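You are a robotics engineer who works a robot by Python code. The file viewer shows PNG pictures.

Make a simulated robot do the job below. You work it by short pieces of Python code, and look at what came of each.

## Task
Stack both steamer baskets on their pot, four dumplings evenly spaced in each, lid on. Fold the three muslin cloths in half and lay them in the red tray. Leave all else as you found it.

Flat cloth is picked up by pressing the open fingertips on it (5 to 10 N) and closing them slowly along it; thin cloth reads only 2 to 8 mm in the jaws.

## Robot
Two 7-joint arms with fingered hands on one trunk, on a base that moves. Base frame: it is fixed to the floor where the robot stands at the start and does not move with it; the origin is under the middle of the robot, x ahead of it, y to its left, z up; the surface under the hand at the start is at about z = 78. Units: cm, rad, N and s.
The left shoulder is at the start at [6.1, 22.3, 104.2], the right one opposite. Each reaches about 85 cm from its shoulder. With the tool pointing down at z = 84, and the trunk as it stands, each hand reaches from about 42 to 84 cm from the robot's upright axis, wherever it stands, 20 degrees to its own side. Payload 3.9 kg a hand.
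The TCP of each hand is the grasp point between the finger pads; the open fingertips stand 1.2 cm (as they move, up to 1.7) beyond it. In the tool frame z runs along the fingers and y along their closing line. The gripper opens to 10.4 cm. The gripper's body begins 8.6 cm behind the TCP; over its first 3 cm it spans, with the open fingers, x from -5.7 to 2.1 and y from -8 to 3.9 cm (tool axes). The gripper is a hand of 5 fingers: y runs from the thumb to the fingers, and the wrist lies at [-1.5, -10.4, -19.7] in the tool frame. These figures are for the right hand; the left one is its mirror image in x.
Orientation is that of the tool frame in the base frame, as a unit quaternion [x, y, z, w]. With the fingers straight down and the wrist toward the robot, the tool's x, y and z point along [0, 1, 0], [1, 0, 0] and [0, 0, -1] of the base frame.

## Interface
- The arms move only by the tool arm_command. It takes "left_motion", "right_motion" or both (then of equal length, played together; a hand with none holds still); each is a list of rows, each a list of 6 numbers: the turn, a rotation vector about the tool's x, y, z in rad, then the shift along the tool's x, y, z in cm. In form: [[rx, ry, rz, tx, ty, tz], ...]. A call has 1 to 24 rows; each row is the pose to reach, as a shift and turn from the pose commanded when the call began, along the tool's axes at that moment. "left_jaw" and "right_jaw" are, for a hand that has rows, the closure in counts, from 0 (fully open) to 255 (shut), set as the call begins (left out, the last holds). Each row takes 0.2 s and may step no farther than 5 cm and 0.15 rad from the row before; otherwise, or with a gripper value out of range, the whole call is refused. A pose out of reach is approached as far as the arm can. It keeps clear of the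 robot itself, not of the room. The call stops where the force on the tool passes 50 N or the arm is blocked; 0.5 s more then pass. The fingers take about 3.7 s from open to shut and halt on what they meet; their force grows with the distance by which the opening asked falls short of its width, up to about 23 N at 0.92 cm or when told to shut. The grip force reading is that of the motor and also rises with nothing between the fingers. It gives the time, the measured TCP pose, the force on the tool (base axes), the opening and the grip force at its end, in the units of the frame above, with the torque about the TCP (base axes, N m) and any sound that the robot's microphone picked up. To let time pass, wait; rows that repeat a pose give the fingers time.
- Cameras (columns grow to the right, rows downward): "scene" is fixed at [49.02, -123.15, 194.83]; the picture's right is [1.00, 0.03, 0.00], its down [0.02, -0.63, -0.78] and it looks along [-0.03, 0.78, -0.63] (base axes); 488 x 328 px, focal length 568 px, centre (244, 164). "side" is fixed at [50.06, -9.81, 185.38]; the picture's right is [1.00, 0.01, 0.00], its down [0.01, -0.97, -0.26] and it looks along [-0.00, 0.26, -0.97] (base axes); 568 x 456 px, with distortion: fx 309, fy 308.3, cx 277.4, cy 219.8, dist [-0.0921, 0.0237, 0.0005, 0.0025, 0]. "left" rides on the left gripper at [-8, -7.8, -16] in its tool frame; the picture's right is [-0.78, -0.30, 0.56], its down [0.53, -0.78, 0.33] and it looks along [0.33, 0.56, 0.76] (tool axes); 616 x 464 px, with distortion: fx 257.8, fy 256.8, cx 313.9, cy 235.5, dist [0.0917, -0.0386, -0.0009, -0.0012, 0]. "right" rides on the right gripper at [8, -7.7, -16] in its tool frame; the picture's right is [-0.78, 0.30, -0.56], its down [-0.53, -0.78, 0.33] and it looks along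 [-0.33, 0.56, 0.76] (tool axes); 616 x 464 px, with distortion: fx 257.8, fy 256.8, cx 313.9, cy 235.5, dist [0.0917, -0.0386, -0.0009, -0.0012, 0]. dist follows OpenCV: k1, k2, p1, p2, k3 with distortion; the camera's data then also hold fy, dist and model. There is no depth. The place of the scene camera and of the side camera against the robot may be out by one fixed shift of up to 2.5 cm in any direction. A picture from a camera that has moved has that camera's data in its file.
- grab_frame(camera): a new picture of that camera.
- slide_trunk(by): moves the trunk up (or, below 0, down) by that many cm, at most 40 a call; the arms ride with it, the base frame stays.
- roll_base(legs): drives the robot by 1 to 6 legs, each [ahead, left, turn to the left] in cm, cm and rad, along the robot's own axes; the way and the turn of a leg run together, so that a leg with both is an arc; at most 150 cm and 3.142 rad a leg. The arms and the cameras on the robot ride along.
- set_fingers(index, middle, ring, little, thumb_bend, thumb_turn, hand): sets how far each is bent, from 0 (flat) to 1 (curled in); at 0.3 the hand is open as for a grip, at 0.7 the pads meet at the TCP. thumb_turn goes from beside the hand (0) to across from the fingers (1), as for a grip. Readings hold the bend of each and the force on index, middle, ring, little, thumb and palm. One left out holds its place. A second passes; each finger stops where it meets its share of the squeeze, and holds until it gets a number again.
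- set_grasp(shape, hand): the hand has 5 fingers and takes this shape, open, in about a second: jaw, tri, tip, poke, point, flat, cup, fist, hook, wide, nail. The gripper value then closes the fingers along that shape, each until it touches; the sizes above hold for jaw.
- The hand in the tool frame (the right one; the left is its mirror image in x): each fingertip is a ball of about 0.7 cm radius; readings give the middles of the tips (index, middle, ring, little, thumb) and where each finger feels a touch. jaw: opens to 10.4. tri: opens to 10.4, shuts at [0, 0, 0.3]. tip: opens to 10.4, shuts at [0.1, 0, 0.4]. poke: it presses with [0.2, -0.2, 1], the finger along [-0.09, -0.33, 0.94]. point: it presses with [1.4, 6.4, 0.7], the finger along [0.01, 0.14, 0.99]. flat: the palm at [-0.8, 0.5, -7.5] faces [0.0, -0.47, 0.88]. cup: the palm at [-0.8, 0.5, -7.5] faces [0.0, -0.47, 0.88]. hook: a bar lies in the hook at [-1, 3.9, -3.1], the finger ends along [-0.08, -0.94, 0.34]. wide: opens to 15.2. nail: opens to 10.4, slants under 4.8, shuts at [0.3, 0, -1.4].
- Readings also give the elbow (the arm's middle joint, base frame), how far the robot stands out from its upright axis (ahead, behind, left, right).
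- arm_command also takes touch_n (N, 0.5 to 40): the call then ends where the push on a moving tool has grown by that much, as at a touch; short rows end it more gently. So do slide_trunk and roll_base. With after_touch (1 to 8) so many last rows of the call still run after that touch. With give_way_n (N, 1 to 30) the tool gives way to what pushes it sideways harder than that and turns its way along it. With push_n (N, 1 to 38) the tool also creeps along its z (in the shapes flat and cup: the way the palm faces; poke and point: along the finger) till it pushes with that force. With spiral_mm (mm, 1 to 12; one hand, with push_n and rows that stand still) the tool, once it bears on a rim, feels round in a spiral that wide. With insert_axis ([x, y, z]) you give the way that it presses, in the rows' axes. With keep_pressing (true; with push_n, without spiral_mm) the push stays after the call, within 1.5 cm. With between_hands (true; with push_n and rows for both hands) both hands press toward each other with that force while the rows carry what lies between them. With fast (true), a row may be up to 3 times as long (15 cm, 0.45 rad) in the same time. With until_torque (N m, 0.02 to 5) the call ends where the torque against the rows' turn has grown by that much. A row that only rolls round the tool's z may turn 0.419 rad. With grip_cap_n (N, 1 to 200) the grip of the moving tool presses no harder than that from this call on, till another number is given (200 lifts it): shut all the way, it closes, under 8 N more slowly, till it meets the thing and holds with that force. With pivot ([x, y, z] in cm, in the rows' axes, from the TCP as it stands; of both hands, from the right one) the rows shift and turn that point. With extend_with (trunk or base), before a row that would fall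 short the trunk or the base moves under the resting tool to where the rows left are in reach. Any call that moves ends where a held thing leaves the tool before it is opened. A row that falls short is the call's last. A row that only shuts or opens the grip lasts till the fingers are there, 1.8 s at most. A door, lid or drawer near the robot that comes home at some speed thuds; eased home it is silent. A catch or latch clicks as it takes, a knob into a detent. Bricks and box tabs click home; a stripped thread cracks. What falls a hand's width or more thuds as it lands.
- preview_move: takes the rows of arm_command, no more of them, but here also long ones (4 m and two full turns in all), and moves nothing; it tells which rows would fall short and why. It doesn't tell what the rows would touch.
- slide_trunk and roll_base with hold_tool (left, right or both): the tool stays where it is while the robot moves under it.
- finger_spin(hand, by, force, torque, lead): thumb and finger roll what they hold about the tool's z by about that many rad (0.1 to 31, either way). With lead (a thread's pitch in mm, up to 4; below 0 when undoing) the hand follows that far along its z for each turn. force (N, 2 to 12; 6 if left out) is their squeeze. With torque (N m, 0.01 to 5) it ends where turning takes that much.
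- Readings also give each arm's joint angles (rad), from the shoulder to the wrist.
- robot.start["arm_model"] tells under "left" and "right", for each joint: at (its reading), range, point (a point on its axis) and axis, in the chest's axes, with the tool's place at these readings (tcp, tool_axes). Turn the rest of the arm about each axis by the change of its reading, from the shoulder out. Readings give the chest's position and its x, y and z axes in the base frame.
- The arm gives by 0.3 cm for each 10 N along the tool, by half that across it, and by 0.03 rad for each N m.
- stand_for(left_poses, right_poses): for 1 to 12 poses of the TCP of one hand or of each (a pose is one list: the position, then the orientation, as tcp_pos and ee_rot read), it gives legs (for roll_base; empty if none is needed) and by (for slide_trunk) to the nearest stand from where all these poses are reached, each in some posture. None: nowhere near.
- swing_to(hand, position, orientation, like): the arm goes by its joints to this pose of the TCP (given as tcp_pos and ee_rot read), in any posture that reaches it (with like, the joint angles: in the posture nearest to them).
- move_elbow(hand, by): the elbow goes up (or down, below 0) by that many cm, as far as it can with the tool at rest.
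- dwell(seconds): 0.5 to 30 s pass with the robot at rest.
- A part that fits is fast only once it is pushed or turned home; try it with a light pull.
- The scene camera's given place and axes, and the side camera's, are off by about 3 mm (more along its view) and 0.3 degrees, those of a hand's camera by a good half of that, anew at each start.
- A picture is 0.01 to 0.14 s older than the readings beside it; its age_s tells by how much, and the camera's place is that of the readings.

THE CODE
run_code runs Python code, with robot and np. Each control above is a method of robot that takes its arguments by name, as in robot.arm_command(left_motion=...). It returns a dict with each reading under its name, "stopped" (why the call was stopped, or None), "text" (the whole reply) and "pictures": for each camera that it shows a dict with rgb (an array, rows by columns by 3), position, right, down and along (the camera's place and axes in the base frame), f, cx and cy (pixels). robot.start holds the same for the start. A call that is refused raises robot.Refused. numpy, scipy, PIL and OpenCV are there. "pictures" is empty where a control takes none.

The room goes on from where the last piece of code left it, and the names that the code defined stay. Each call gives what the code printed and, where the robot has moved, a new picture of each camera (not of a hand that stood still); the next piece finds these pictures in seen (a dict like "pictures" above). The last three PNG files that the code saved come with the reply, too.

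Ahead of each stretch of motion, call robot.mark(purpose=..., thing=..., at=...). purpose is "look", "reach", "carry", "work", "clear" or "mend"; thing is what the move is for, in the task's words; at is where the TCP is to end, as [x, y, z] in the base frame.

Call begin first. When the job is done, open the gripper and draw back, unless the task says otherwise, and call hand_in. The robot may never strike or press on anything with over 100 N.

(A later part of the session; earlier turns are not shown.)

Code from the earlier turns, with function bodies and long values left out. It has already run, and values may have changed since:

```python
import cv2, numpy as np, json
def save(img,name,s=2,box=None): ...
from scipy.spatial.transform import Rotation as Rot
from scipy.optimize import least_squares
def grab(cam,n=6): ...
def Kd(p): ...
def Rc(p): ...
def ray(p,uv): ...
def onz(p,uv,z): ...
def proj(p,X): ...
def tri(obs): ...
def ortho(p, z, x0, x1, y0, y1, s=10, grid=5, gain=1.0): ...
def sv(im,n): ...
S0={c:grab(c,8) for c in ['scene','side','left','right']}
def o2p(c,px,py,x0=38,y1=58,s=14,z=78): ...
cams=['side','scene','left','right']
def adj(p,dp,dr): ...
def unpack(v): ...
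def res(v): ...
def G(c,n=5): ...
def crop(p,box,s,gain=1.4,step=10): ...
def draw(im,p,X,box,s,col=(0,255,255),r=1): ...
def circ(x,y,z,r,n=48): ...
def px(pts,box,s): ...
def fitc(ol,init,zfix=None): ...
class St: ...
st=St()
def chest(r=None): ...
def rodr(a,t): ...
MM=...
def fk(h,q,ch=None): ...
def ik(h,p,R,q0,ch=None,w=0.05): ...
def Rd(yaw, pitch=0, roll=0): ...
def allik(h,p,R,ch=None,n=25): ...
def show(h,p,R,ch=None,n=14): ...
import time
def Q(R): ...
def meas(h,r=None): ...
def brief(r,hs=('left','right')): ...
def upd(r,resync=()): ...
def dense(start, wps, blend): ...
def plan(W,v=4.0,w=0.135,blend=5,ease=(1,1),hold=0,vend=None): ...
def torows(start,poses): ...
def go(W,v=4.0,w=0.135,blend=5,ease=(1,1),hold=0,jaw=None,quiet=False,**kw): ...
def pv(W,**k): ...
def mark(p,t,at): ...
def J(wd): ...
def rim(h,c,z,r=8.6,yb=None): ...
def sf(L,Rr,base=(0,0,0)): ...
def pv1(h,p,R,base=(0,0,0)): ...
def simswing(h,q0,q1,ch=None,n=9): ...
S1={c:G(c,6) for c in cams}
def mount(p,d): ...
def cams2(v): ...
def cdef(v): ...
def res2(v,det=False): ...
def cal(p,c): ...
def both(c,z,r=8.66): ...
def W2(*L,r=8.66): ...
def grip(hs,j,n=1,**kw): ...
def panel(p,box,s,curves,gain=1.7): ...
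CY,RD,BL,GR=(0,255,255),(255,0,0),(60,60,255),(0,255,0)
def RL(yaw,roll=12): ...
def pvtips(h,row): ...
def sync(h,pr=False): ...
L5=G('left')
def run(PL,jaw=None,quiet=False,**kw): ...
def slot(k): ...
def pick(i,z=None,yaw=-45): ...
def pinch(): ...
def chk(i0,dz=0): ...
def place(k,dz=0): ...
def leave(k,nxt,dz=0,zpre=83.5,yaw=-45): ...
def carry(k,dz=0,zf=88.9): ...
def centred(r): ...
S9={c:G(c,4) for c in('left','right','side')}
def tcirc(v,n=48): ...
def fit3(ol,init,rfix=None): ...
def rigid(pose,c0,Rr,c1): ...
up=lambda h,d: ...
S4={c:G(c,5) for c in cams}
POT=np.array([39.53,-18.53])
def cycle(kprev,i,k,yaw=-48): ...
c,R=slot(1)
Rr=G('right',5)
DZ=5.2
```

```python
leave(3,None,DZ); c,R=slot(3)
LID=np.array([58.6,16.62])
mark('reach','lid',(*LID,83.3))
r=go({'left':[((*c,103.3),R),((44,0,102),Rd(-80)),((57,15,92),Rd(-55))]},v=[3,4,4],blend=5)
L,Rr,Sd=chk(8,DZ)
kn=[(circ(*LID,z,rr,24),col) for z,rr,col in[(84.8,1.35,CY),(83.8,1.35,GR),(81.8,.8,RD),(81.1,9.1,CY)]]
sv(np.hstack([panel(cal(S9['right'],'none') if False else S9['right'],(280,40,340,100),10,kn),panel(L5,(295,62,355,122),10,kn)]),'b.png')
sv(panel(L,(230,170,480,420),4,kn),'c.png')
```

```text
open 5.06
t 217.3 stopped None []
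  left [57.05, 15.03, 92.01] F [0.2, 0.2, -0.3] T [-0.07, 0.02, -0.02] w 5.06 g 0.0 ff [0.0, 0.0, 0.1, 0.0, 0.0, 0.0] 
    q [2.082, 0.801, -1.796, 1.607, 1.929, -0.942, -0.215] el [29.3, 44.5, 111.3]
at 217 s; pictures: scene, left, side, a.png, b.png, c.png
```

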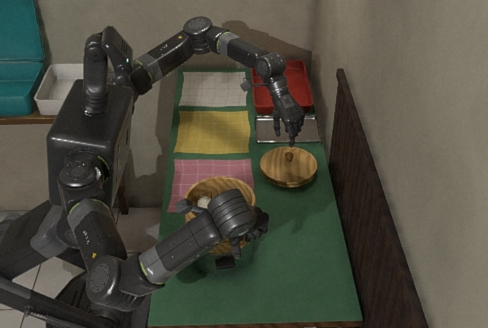

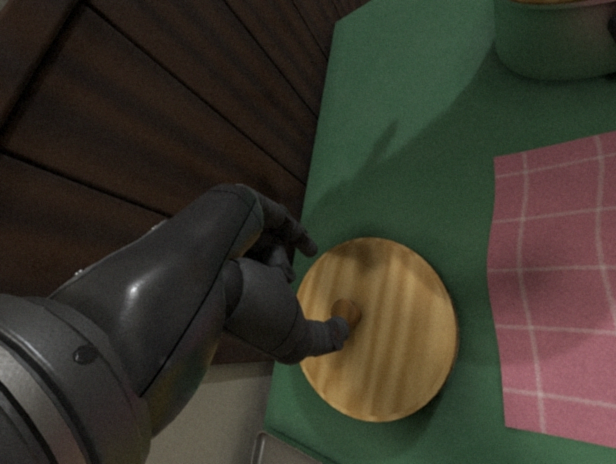

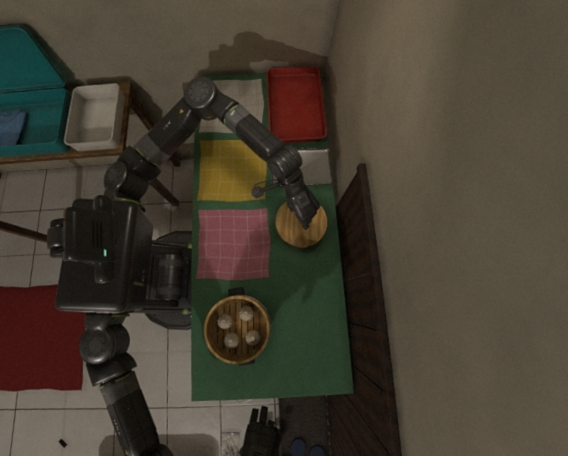

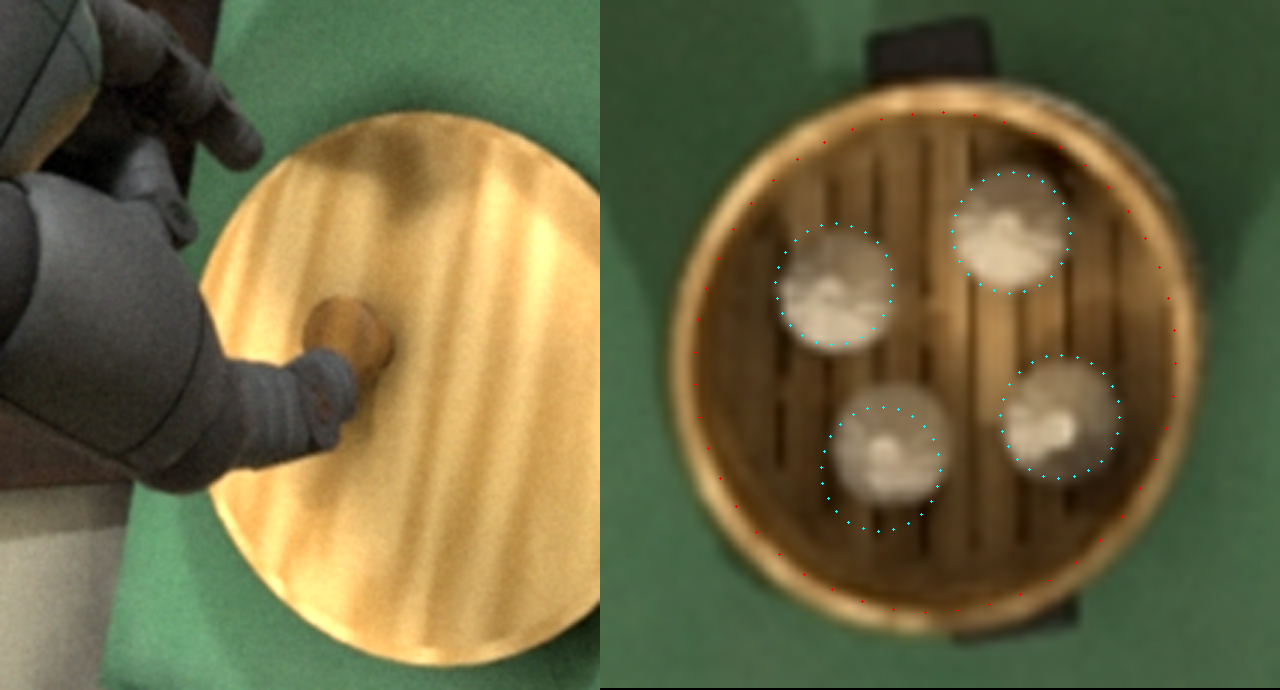

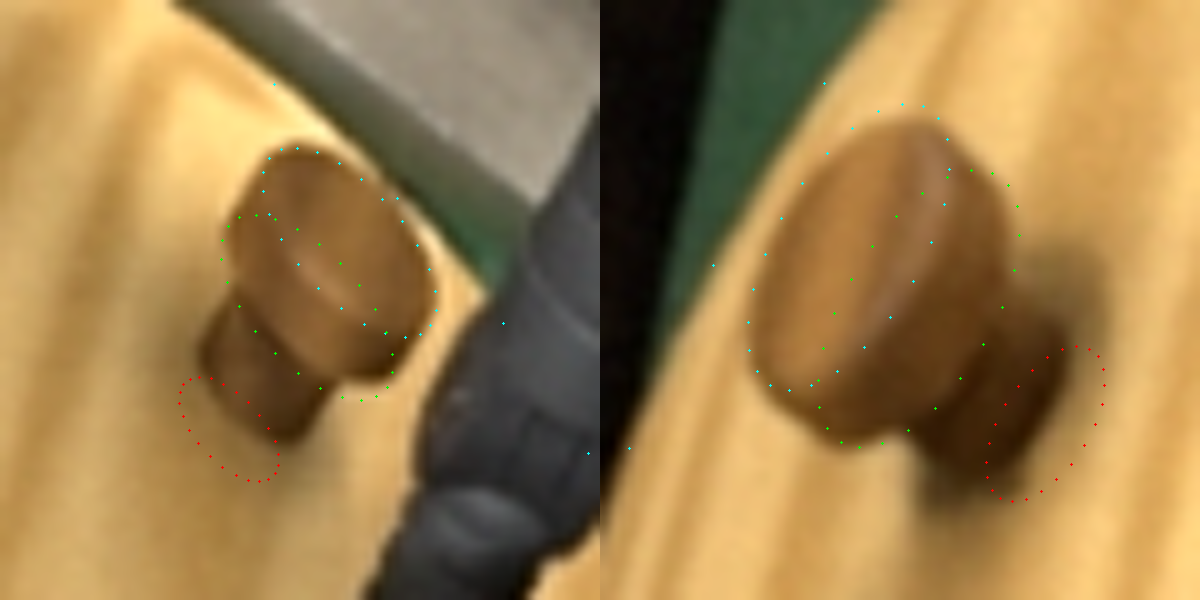

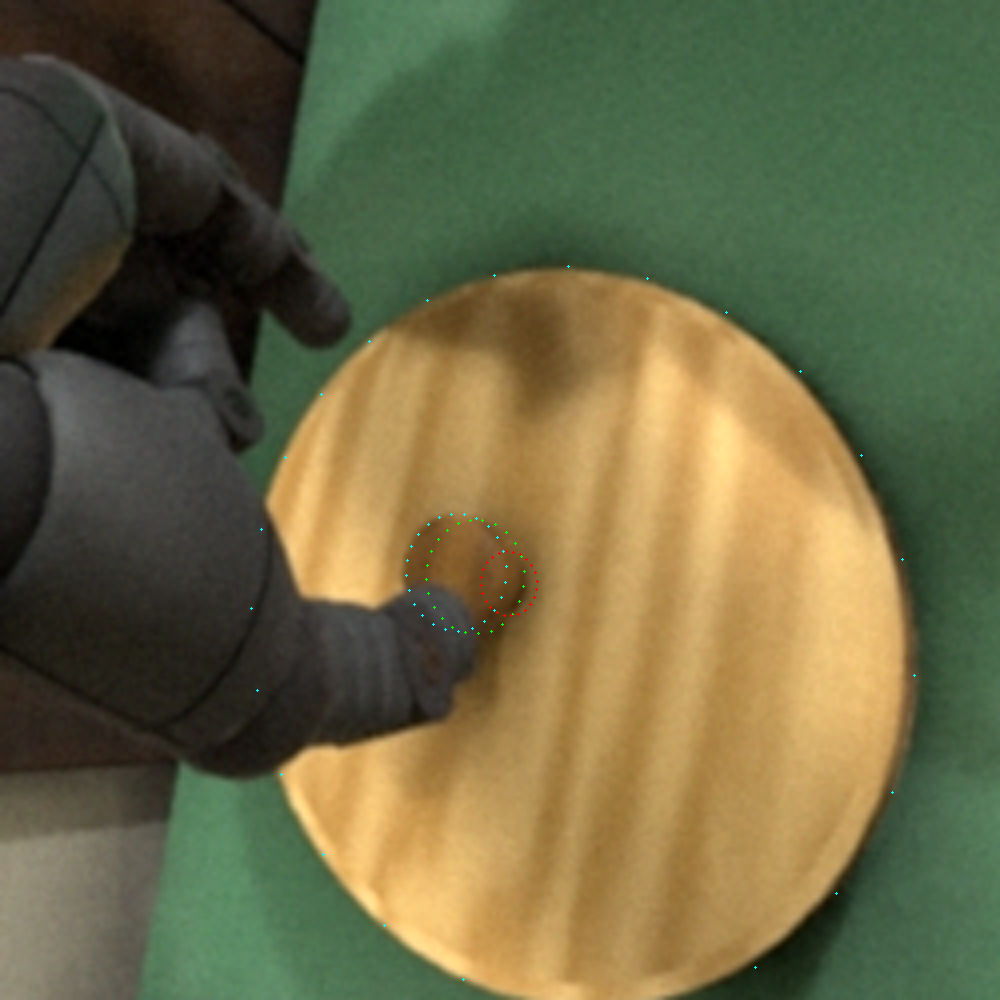

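```python
r=upd(robot.set_grasp(shape='tri',hand='left'))
r=go({'left':[((*LID,88),Rd(-60)),((*LID,83.55),Rd(-60))]},v=[1.2,1.0],jaw=J(4.6),blend=1,touch_n=4,grip_cap_n=200)
if not r['stopped']:
    r=grip(['left'],255,n=4,grip_cap_n=16); print(r['left_fingertips'],r.get('left_touch'))
L=G('left',3); sv(panel(L,(200,100,520,440),3,kn),'c.png')
```

```text
t 222.5 stopped None []
  left [58.56, 16.65, 83.57] F [0.3, 0.4, 0.0] T [-0.06, 0.04, -0.03] w 4.51 g 0.2 ff [0.0, 0.0, 0.0, 0.0, 0.1, 0.0] 
    q [1.89, 0.799, -1.792, 1.52, 1.943, -0.855, -0.459] el [30.3, 44.4, 106.8]
t 225.5 stopped None []
  left [58.56, 16.67, 83.56] F [0.1, 0.4, 0.0] T [-0.07, 0.02, -0.04] w 1.54 g 12.4 ff [5.1, 6.6, 0.0, 0.1, 11.1, 0.0] 
    q [1.89, 0.799, -1.792, 1.52, 1.943, -0.855, -0.459] el [30.3, 44.4, 106.8]
[[-0.85, 1.25, 0.31], [0.91, 1.43, 0.35], [2.56, -0.58, -6.41], [3.57, -0.51, -7.04], [0.0, -1.42, 0.12]] [[-0.61, 1.22, -0.4], [0.81, 1.12, 0.31], None, None, [-0.06, -1.13, -0.21]]
at 225 s; pictures: scene, left, side, c.png
```

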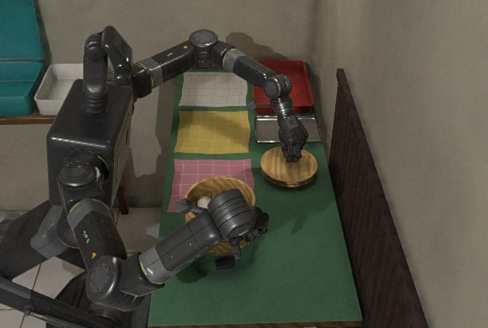

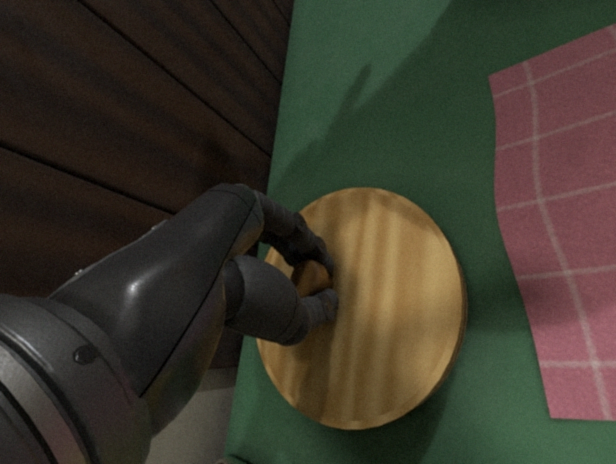

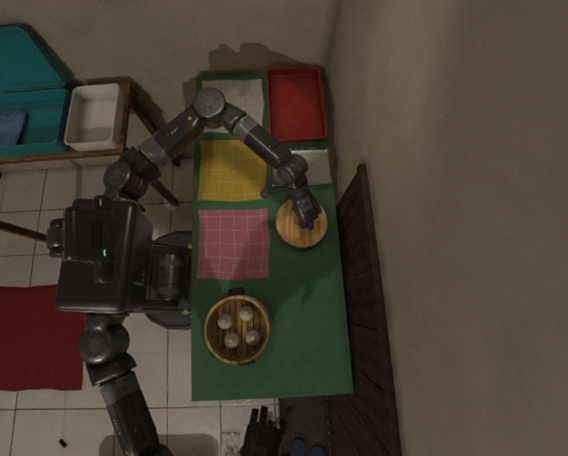

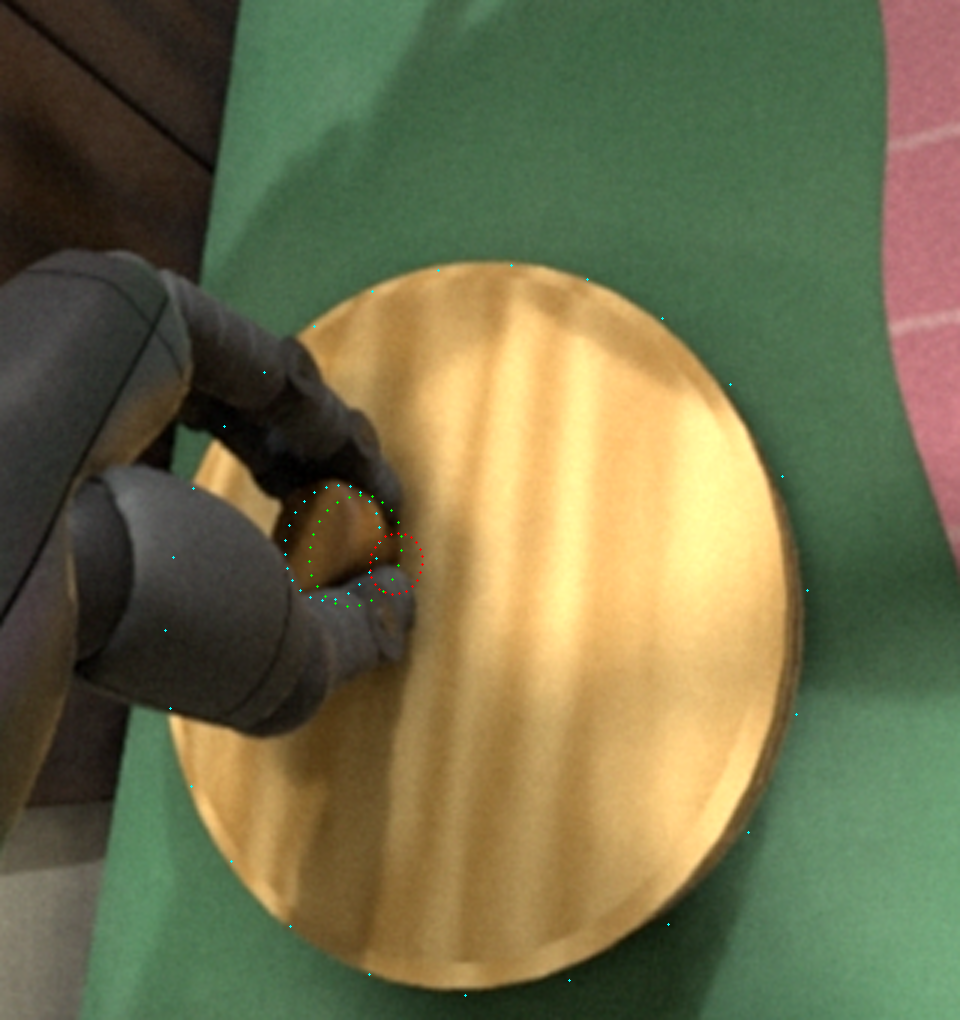

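```python
Wd={'left':[((LID[0]-1,LID[1]-1,93),Rd(-60)),((45,-3,106),Rd(-68)),((*POT,105.8),Rd(-70)),((*POT,103.8),Rd(-70))]}
pv(Wd)
mark('carry','lid',(*POT,101.8))
r=go(Wd,v=[2.5,3.5,3,1.5],blend=4,hold=1); print(r['left_fingertips'],r.get('left_touch'))
S3={c:G(c,4) for c in cams}
zl=81.1+r['left_tcp_pos'][2]-83.56
cur=[(circ(*POT,zl,9.05),CY),(circ(*POT,97.45,9.1),RD)]
sv(np.hstack([panel(S3['right'],(110,0,370,260),3.2,cur),panel(S3['left'],(240,180,500,440),3.2,cur)]),'a.png')
sv(np.hstack([panel(S3['side'],(190,285,280,375),8,cur),panel(S3['scene'],(170,160,260,250),8,cur)]),'b.png')
```

```text
15 rows; every row is in reach
left fingertips at the last pose, as now bent (base frame): [[39.2, -19.9, 103.5], [40.9, -19.5, 103.5], [41.7, -17.1, 110.3], [42.7, -16.7, 110.8], [39.1, -17.2, 103.6]]
t 230.0 stopped None []
  left [39.48, -18.62, 103.8] F [0.3, 0.4, -1.1] T [-0.06, 0.06, -0.01] w 1.52 g 16.0 ff [6.1, 8.2, 0.0, 0.0, 15.3, 0.0] 
    q [2.382, 0.052, -1.642, 1.566, 2.002, -0.923, 0.332] el [32.8, 22.0, 123.2]
[[-0.96, 1.1, 0.35], [0.91, 1.43, 0.35], [2.49, -0.4, -6.58], [3.68, -0.59, -7.15], [-0.02, -1.28, 0.19]] [[-0.61, 1.21, -0.31], [0.64, 1.04, 0.18], None, None, [0.0, -1.22, -0.07]]
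at 230 s; pictures: scene, left, side, a.png, b.png
```

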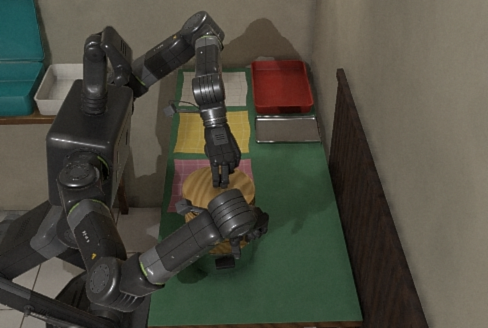

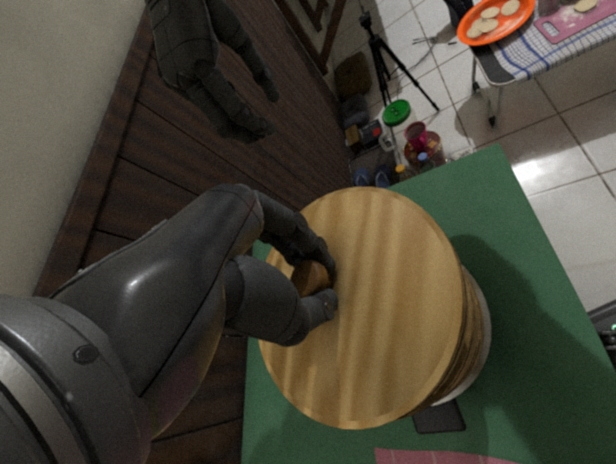

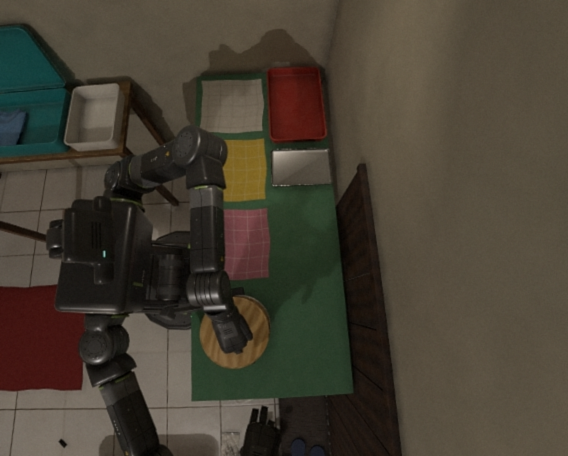

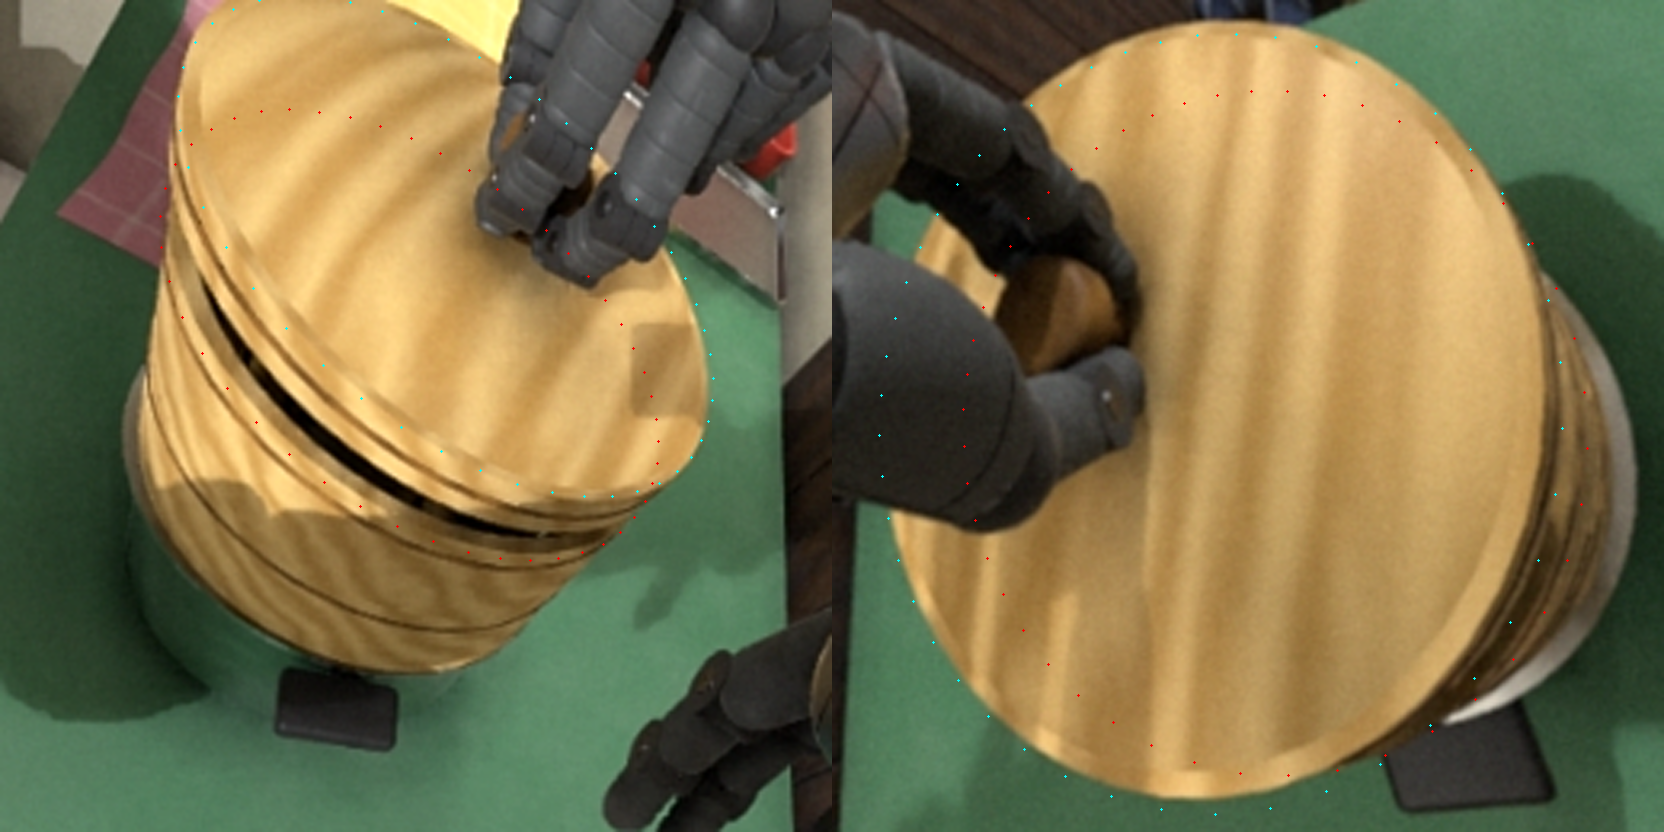

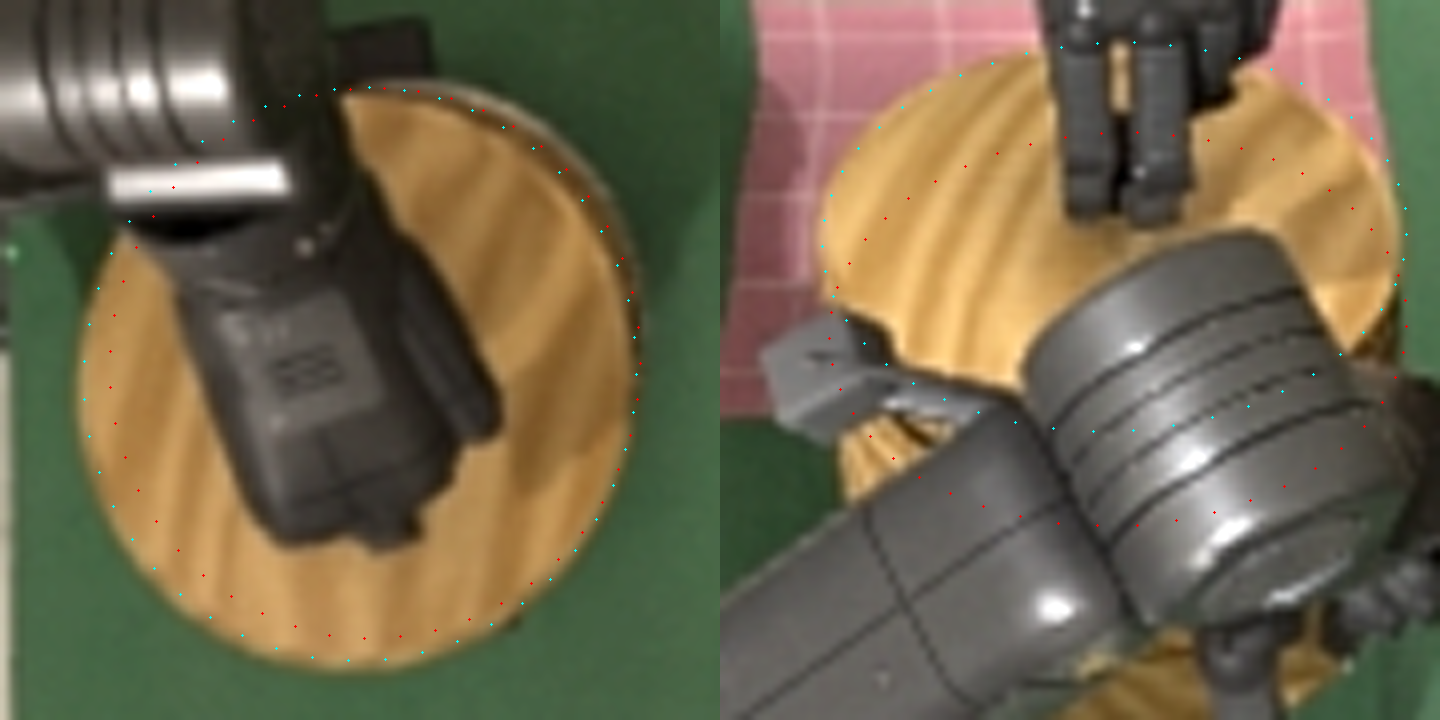

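```python
c=POT+[.03,.33]
r=go({'left':[((*c,103.3),Rd(-70)),((*c,100.9),Rd(-70))]},v=0.3,touch_n=6,ease=(0,0),blend=0); print(r['left_fingertips'],r.get('left_touch'))
S3={c_:G(c_,4) for c_ in ('right','left','scene')}
sv(np.hstack([crop(S3['right'],(130,10,350,240),4,1.8),crop(S3['left'],(300,200,520,430),4,1.8)]),'a.png')
```

```text
t 232.5 stopped stopped in row 10 (left hand): the force on the tool changed by as much as was asked; the commanded pose now lies on the row's line, as far along as the tool got []
  left [39.56, -18.28, 101.73] F [0.4, 0.4, 1.0] T [-0.16, -0.04, -0.03] w 1.5 g 15.6 ff [8.2, 8.8, 0.0, 0.0, 15.1, 0.0] 
    q [2.372, 0.065, -1.681, 1.616, 1.97, -0.869, 0.358] el [33.1, 22.4, 122.8]
[[-0.89, 1.09, 0.29], [0.9, 1.21, 0.26], [2.49, -0.4, -6.58], [3.68, -0.59, -7.15], [0.02, -1.37, 0.14]] [[-0.56, 1.13, -0.03], [0.83, 0.9, 0.32], None, None, [0.04, -1.38, -0.35]]
at 233 s; pictures: scene, left, side, a.png
```

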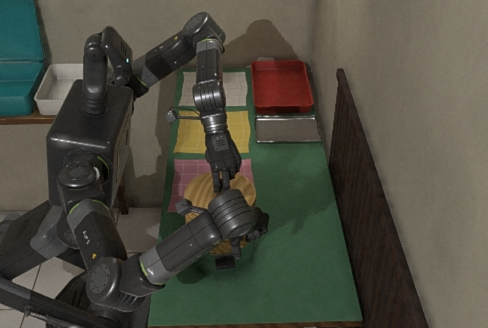

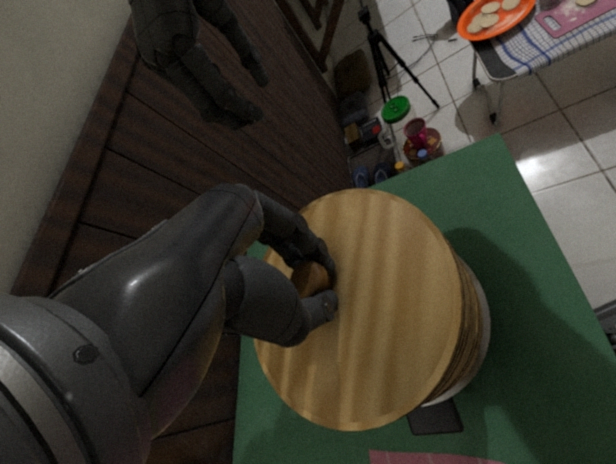

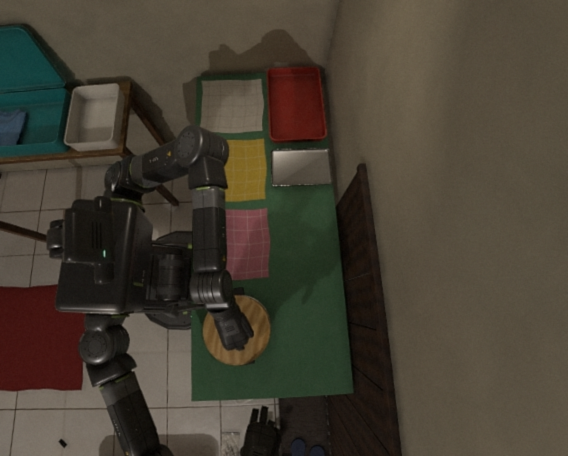

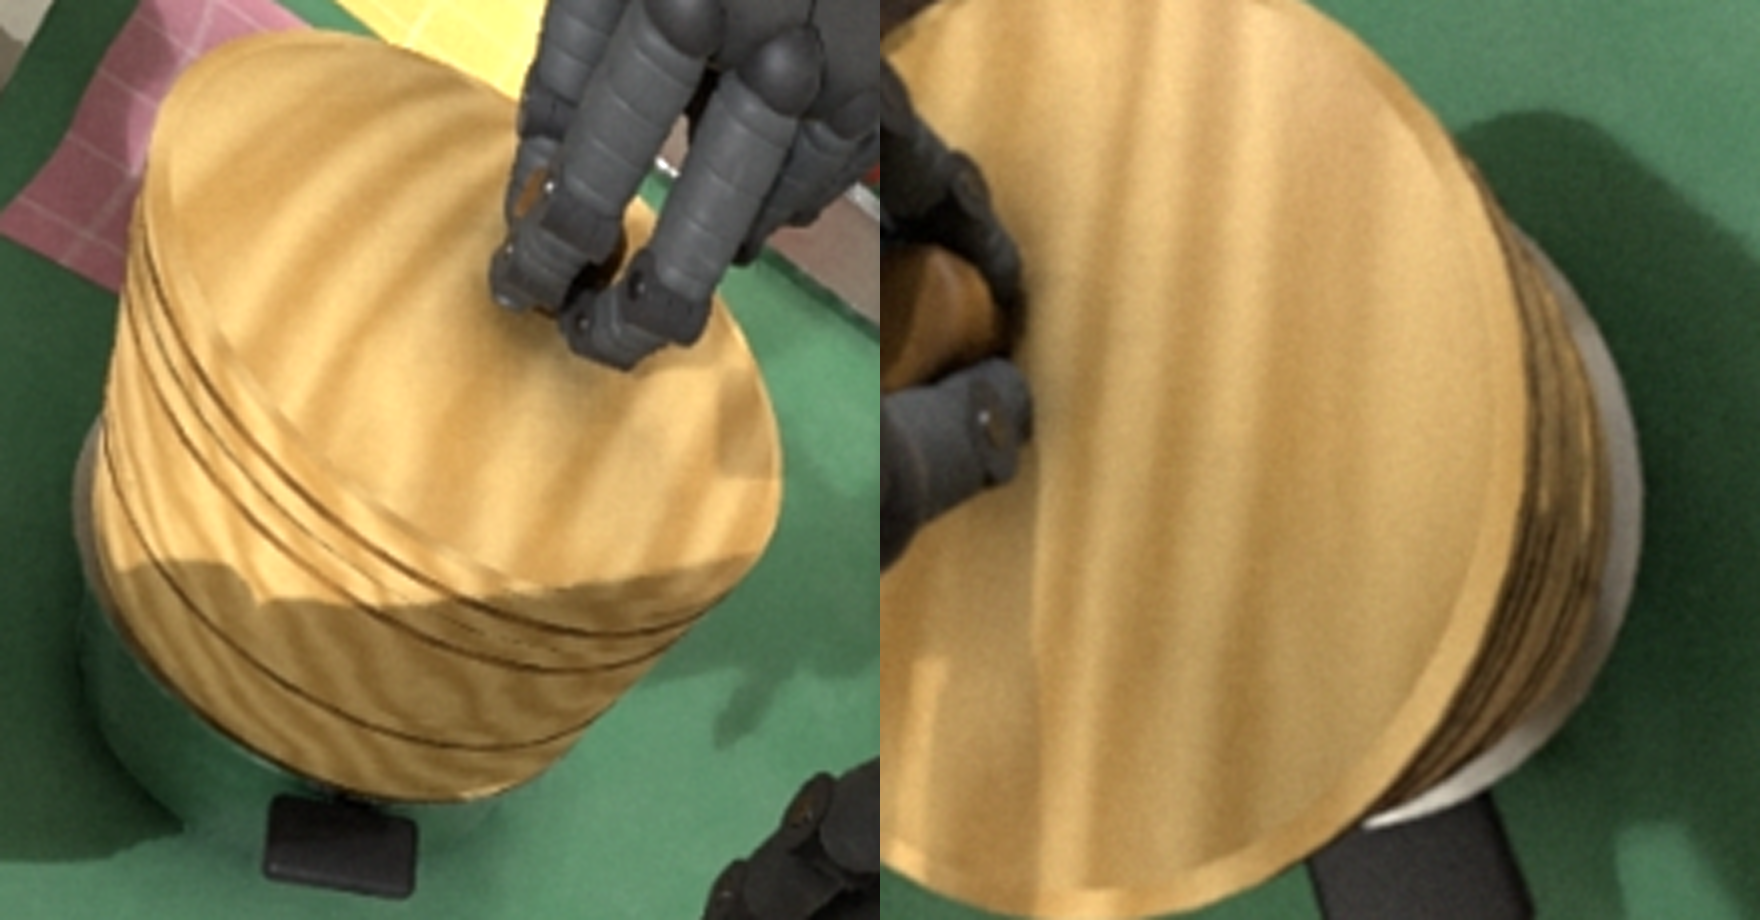

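```python
mark('clear','lid',(*POT,107))
r=grip(['left'],J(4.4),n=3,quiet=True); print(r['left_gripper_width'])
p=st.cmd['left'][0]
r=go({'left':[((p[0],p[1],108),Rd(-70)),((42,12,106),Rd(-35))]},v=[2.5,4],blend=3)
S5={c:G(c,8) for c in cams}
sv(np.hstack([crop(S5['right'],(130,10,350,240),4,1.8),crop(S5['left'],(300,0,520,230),4,1.8)]),'a.png')
sv(np.hstack([ortho(cal(S1['side'],'side') if False else cal(S0['side'],'side'),20,-60,30,-35,85,7,gain=2.2),ortho(cal(S0['scene'],'scene'),20,-60,30,-35,85,7,gain=2.2)]),'b.png')
sv(np.hstack([ortho(S5[c],78.4,12,75,-10,90,10,gain=1.5) for c in ('side','scene')]),'c.png')
```

```text
4.31
t 237.3 stopped None []
  left [41.96, 11.99, 106.02] F [0.2, 0.6, 0.0] T [-0.08, 0.03, -0.03] w 4.29 g 0.1 ff [0.0, 0.1, 0.0, 0.0, 0.0, 0.0] 
    q [2.637, 0.874, -1.84, 2.075, 1.902, -1.138, 0.611] el [20.8, 46.2, 121.1]
at 237 s; pictures: scene, left, side, a.png, b.png, c.png
```

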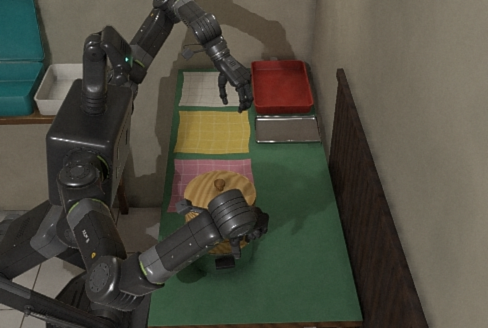

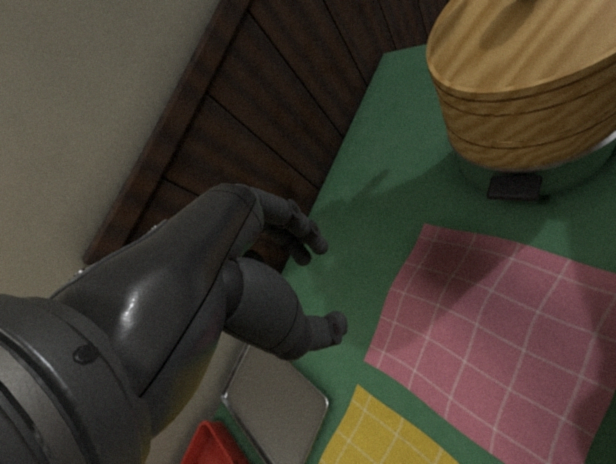

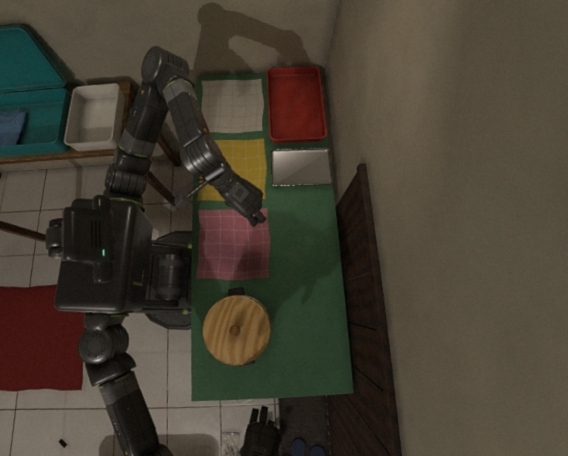

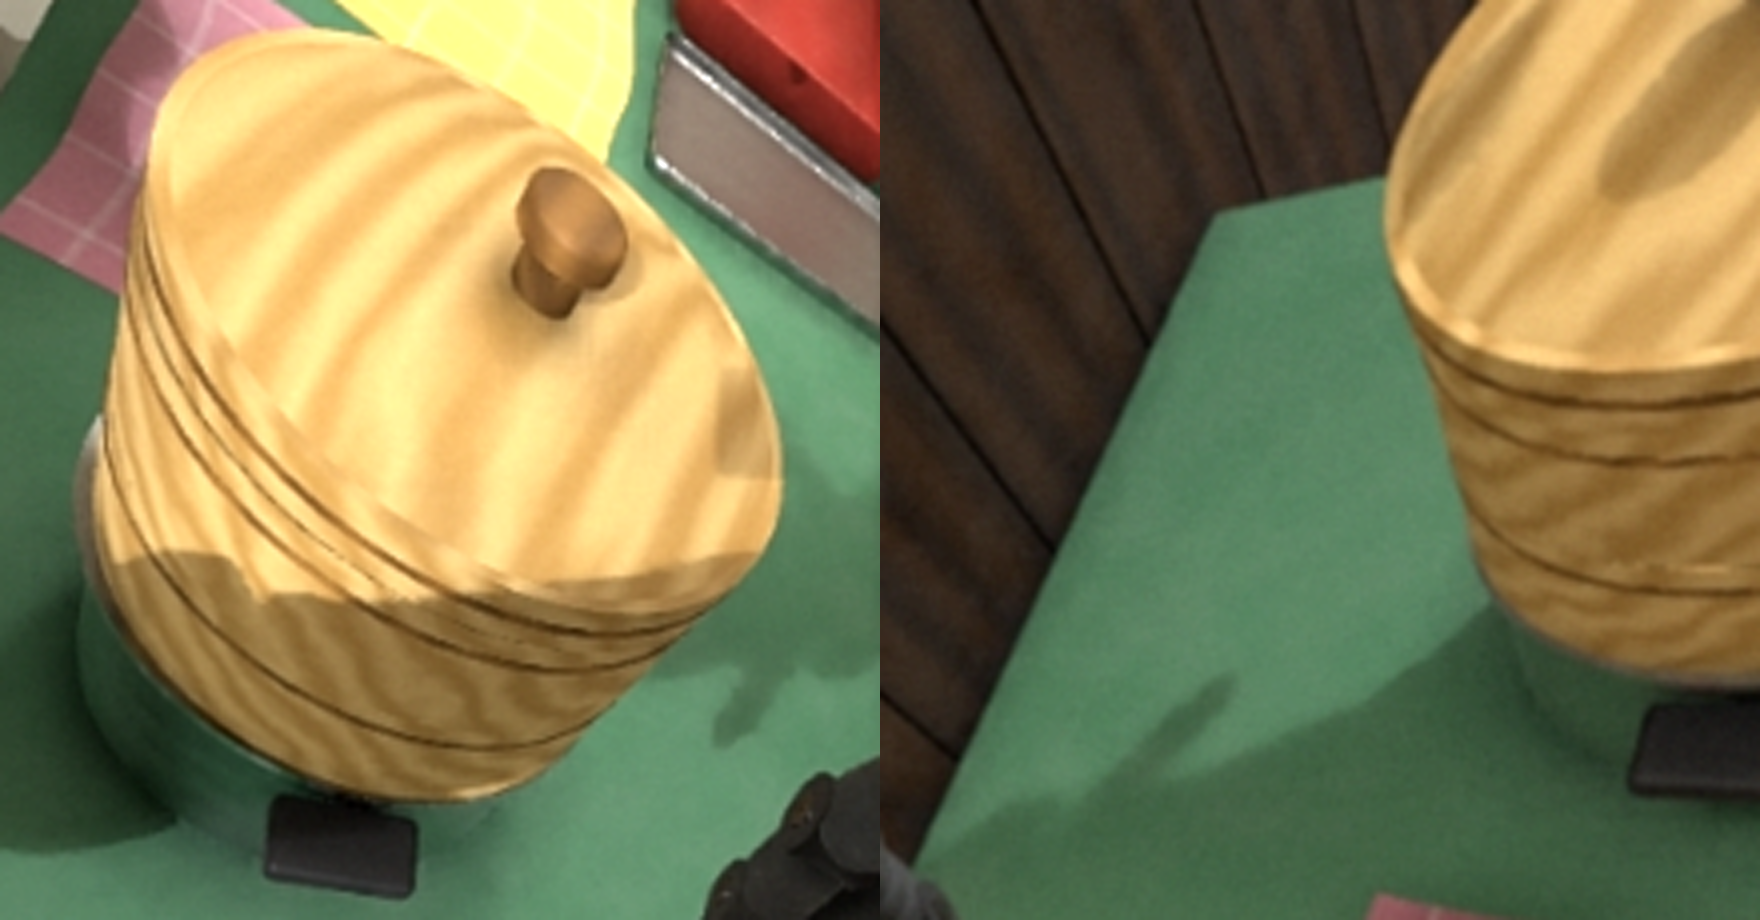

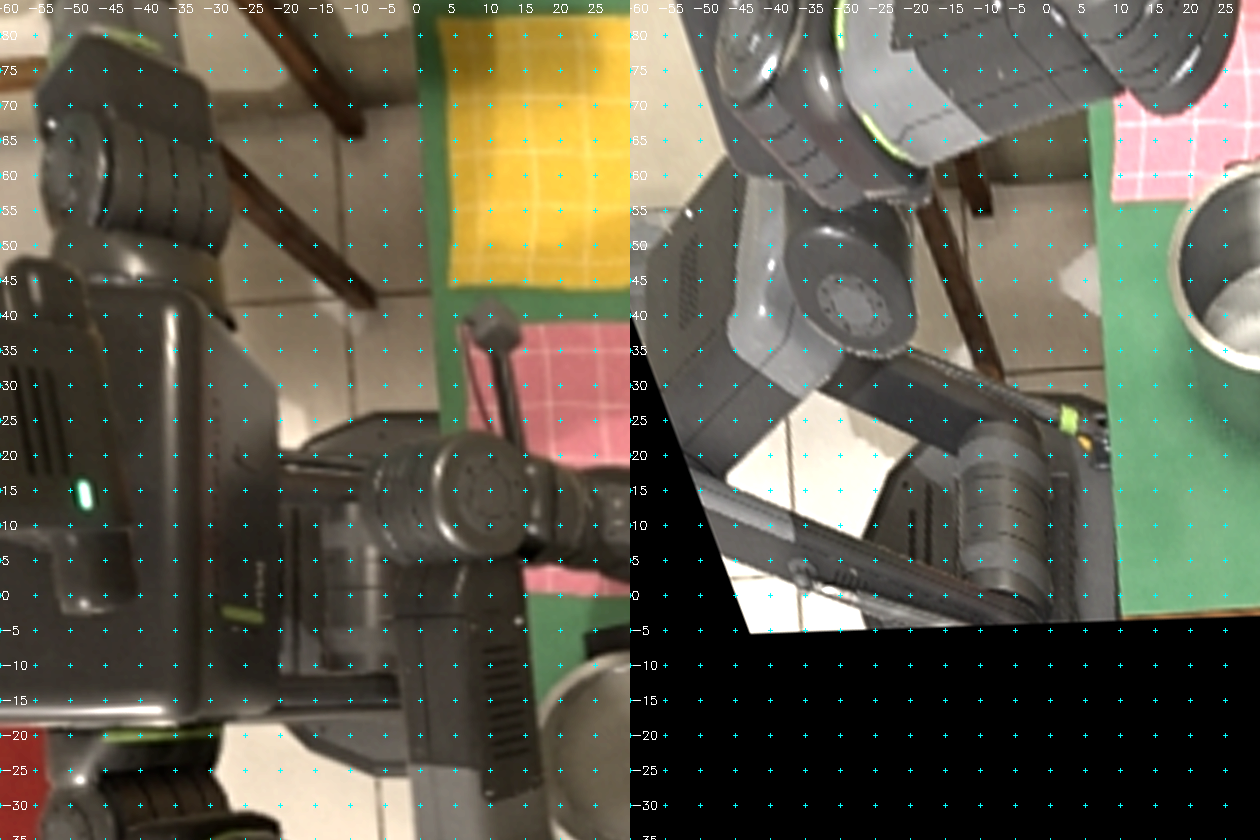

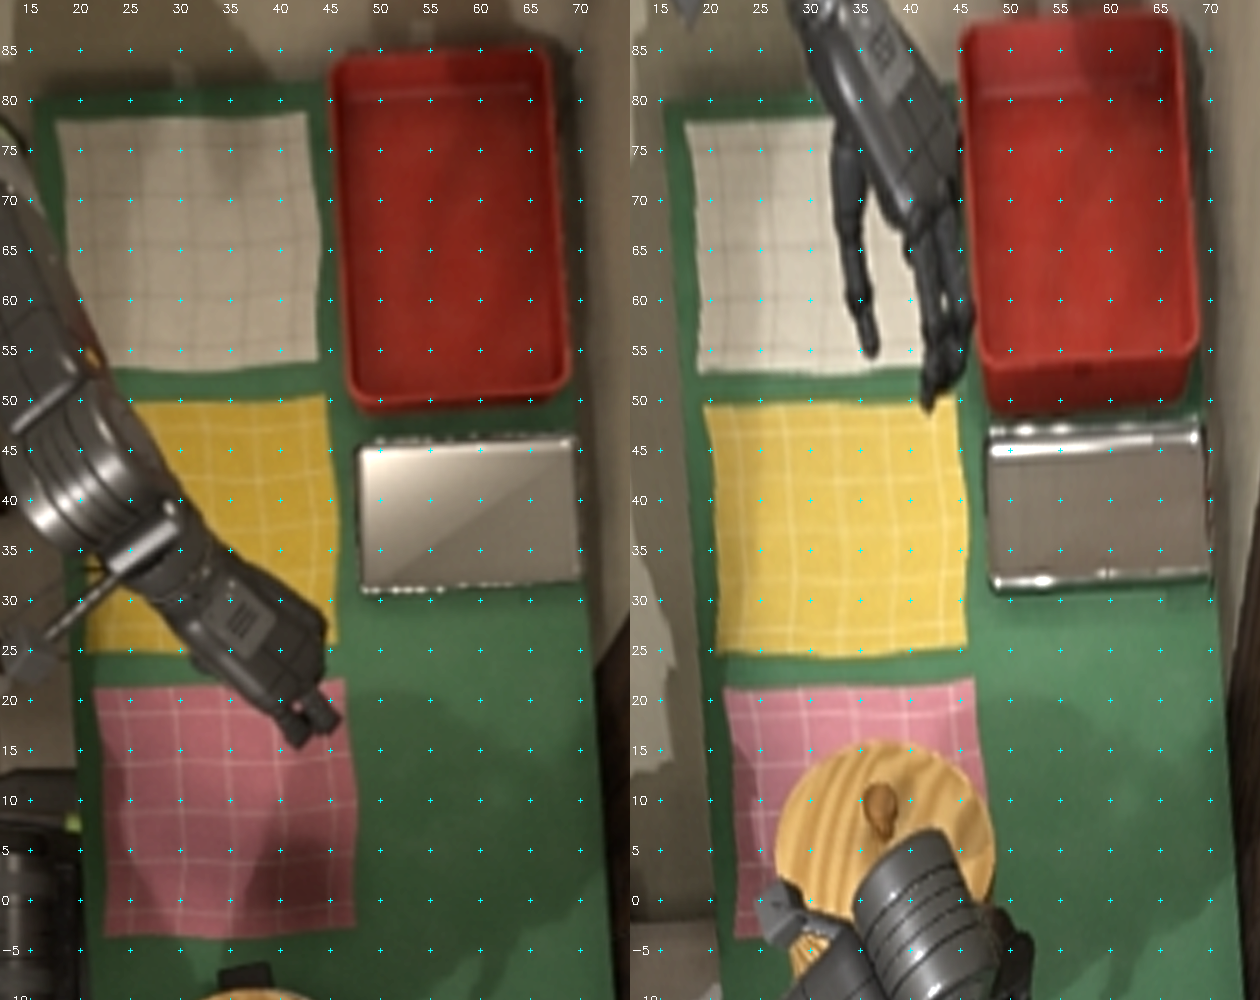

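```python
cp,cR=chest(); cp=np.array([2.25,0,104.93]); cR=Rot.from_euler('y',0.179).as_matrix()
def chb(bx,by,th,dz=0):
    Rz=Rot.from_euler('z',th,degrees=True).as_matrix(); return (Rz@cp+[bx,by,dz],Rz@cR)
TC=np.array([56.9,64.9]); TA=2.8
def tl(u,v_,z):
    a=np.radians(TA); return np.array([TC[0]+u*np.cos(a)-v_*np.sin(a),TC[1]+u*np.sin(a)+v_*np.cos(a),z])
QN={'left':np.array([1.7,.8,-1.4,1.5,1.3,-1.1,.6]),'right':np.array([1.6,.6,-1.3,1.5,1.0,-1.2,.8])}
def ikm(h,p,R,ch):
    lo,hi=MM[h]['rng'].T; mid=(lo+hi)/2; half=(hi-lo)/2
    def r(q):
        a,b,_,_=fk(h,q,ch); return np.r_[a-p,20*Rot.from_matrix(b@R.T).as_rotvec(),0.25*((q-mid)/half)**3,0.03*(q-QN[h])]
    s=least_squares(r,QN[h],bounds=(lo+.02,hi-.02),max_nfev=40); q=s.x
    m=np.minimum(q-lo,hi-q); return q,np.linalg.norm(s.fun[:6]),m.min(),m.argmin()+1
PS={'wL':('left',(30.6,75.3,79.5),Rd(18)),'wR':('right',(31.3,55.5,79.5),Rd(25)),
'yL':('left',(32.4,47.6,79.5),Rd(-5)),'yR':('right',(33.3,27,79.5),Rd(15)),
't0L':('left',tl(6,9.5,91),Rd(8,15)),'t0R':('right',tl(6,-10.5,91),Rd(22,15)),
't1L':('left',tl(-5,9.5,81),Rd(8,20)),'t1R':('right',tl(-5,-10.5,81),Rd(22,20))}
t=time.time()
for b in[(0,20,20),(0,20,30),(4,24,15),(4,24,25),(4,24,35),(8,27,15),(8,27,25),(8,27,35)]:
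    ch=chb(*b); o=[]
    for k,(h,p,R) in PS.items():
        q,e,m,j=ikm(h,np.array(p),R,ch); w=fk(h,q,ch)[2][5]; wl=Rot.from_euler('z',-b[2],degrees=True).apply(w-[b[0],b[1],0])
        o.append('%s %s(%.0f)'%(k,('%.2f/j%d'%(m,j)) if e<.2 else 'X%.1f'%e,wl[0]))
    print(b,'leg %.0f'%np.hypot(b[0]+14.5,b[1]-48.5),' '.join(o))
print(time.time()-t)
```

```text
(0, 20, 20) leg 32 wL 0.54/j4(37) wR 0.06/j2(31) yL 0.07/j4(31) yR 0.04/j4(23) t0L 0.89/j4(63) t0R 0.24/j2(56) t1L 0.99/j4(51) t1R 0.31/j2(44)
(0, 20, 30) leg 32 wL 0.66/j4(44) wR 0.23/j2(34) yL 0.21/j4(34) yR X2.0(24) t0L 0.50/j4(68) t0R 0.54/j2(57) t1L 1.12/j2(57) t1R 0.48/j6(46)
(4, 24, 15) leg 31 wL 0.28/j4(28) wR 0.02/j2(25) yL X3.7(30) yR X2.0(20) t0L 1.05/j6(55) t0R 0.29/j2(50) t1L 0.67/j4(43) t1R 0.30/j2(38)
(4, 24, 25) leg 31 wL 0.38/j4(36) wR 0.15/j2(28) yL X0.9(29) yR X4.2(21) t0L 1.01/j2(60) t0R 0.55/j2(52) t1L 0.81/j4(49) t1R 0.41/j6(40)
(4, 24, 35) leg 31 wL 0.50/j4(42) wR 0.30/j2(30) yL 0.11/j4(30) yR X6.4(21) t0L 0.70/j2(64) t0R 0.57/j6(51) t1L 0.98/j4(54) t1R 0.34/j6(40)
(8, 27, 15) leg 31 wL 0.12/j4(24) wR 0.02/j2(20) yL X6.7(29) yR X4.8(17) t0L 0.87/j4(50) t0R 0.40/j2(46) t1L 0.47/j4(38) t1R 0.35/j2(34)
(8, 27, 25) leg 31 wL 0.20/j4(31) wR 0.11/j2(23) yL X4.0(28) yR X6.5(16) t0L 1.02/j6(55) t0R 0.57/j6(47) t1L 0.60/j4(44) t1R 0.32/j6(35)
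(8, 27, 35) leg 31 wL 0.31/j4(37) wR 0.23/j2(25) yL X1.2(26) yR X8.1(15) t0L 0.85/j2(59) t0R 0.50/j6(46) t1L 0.75/j4(49) t1R 0.27/j6(35)
3.084300994873047
at 237 s; pictures: none, as the robot has not moved
```

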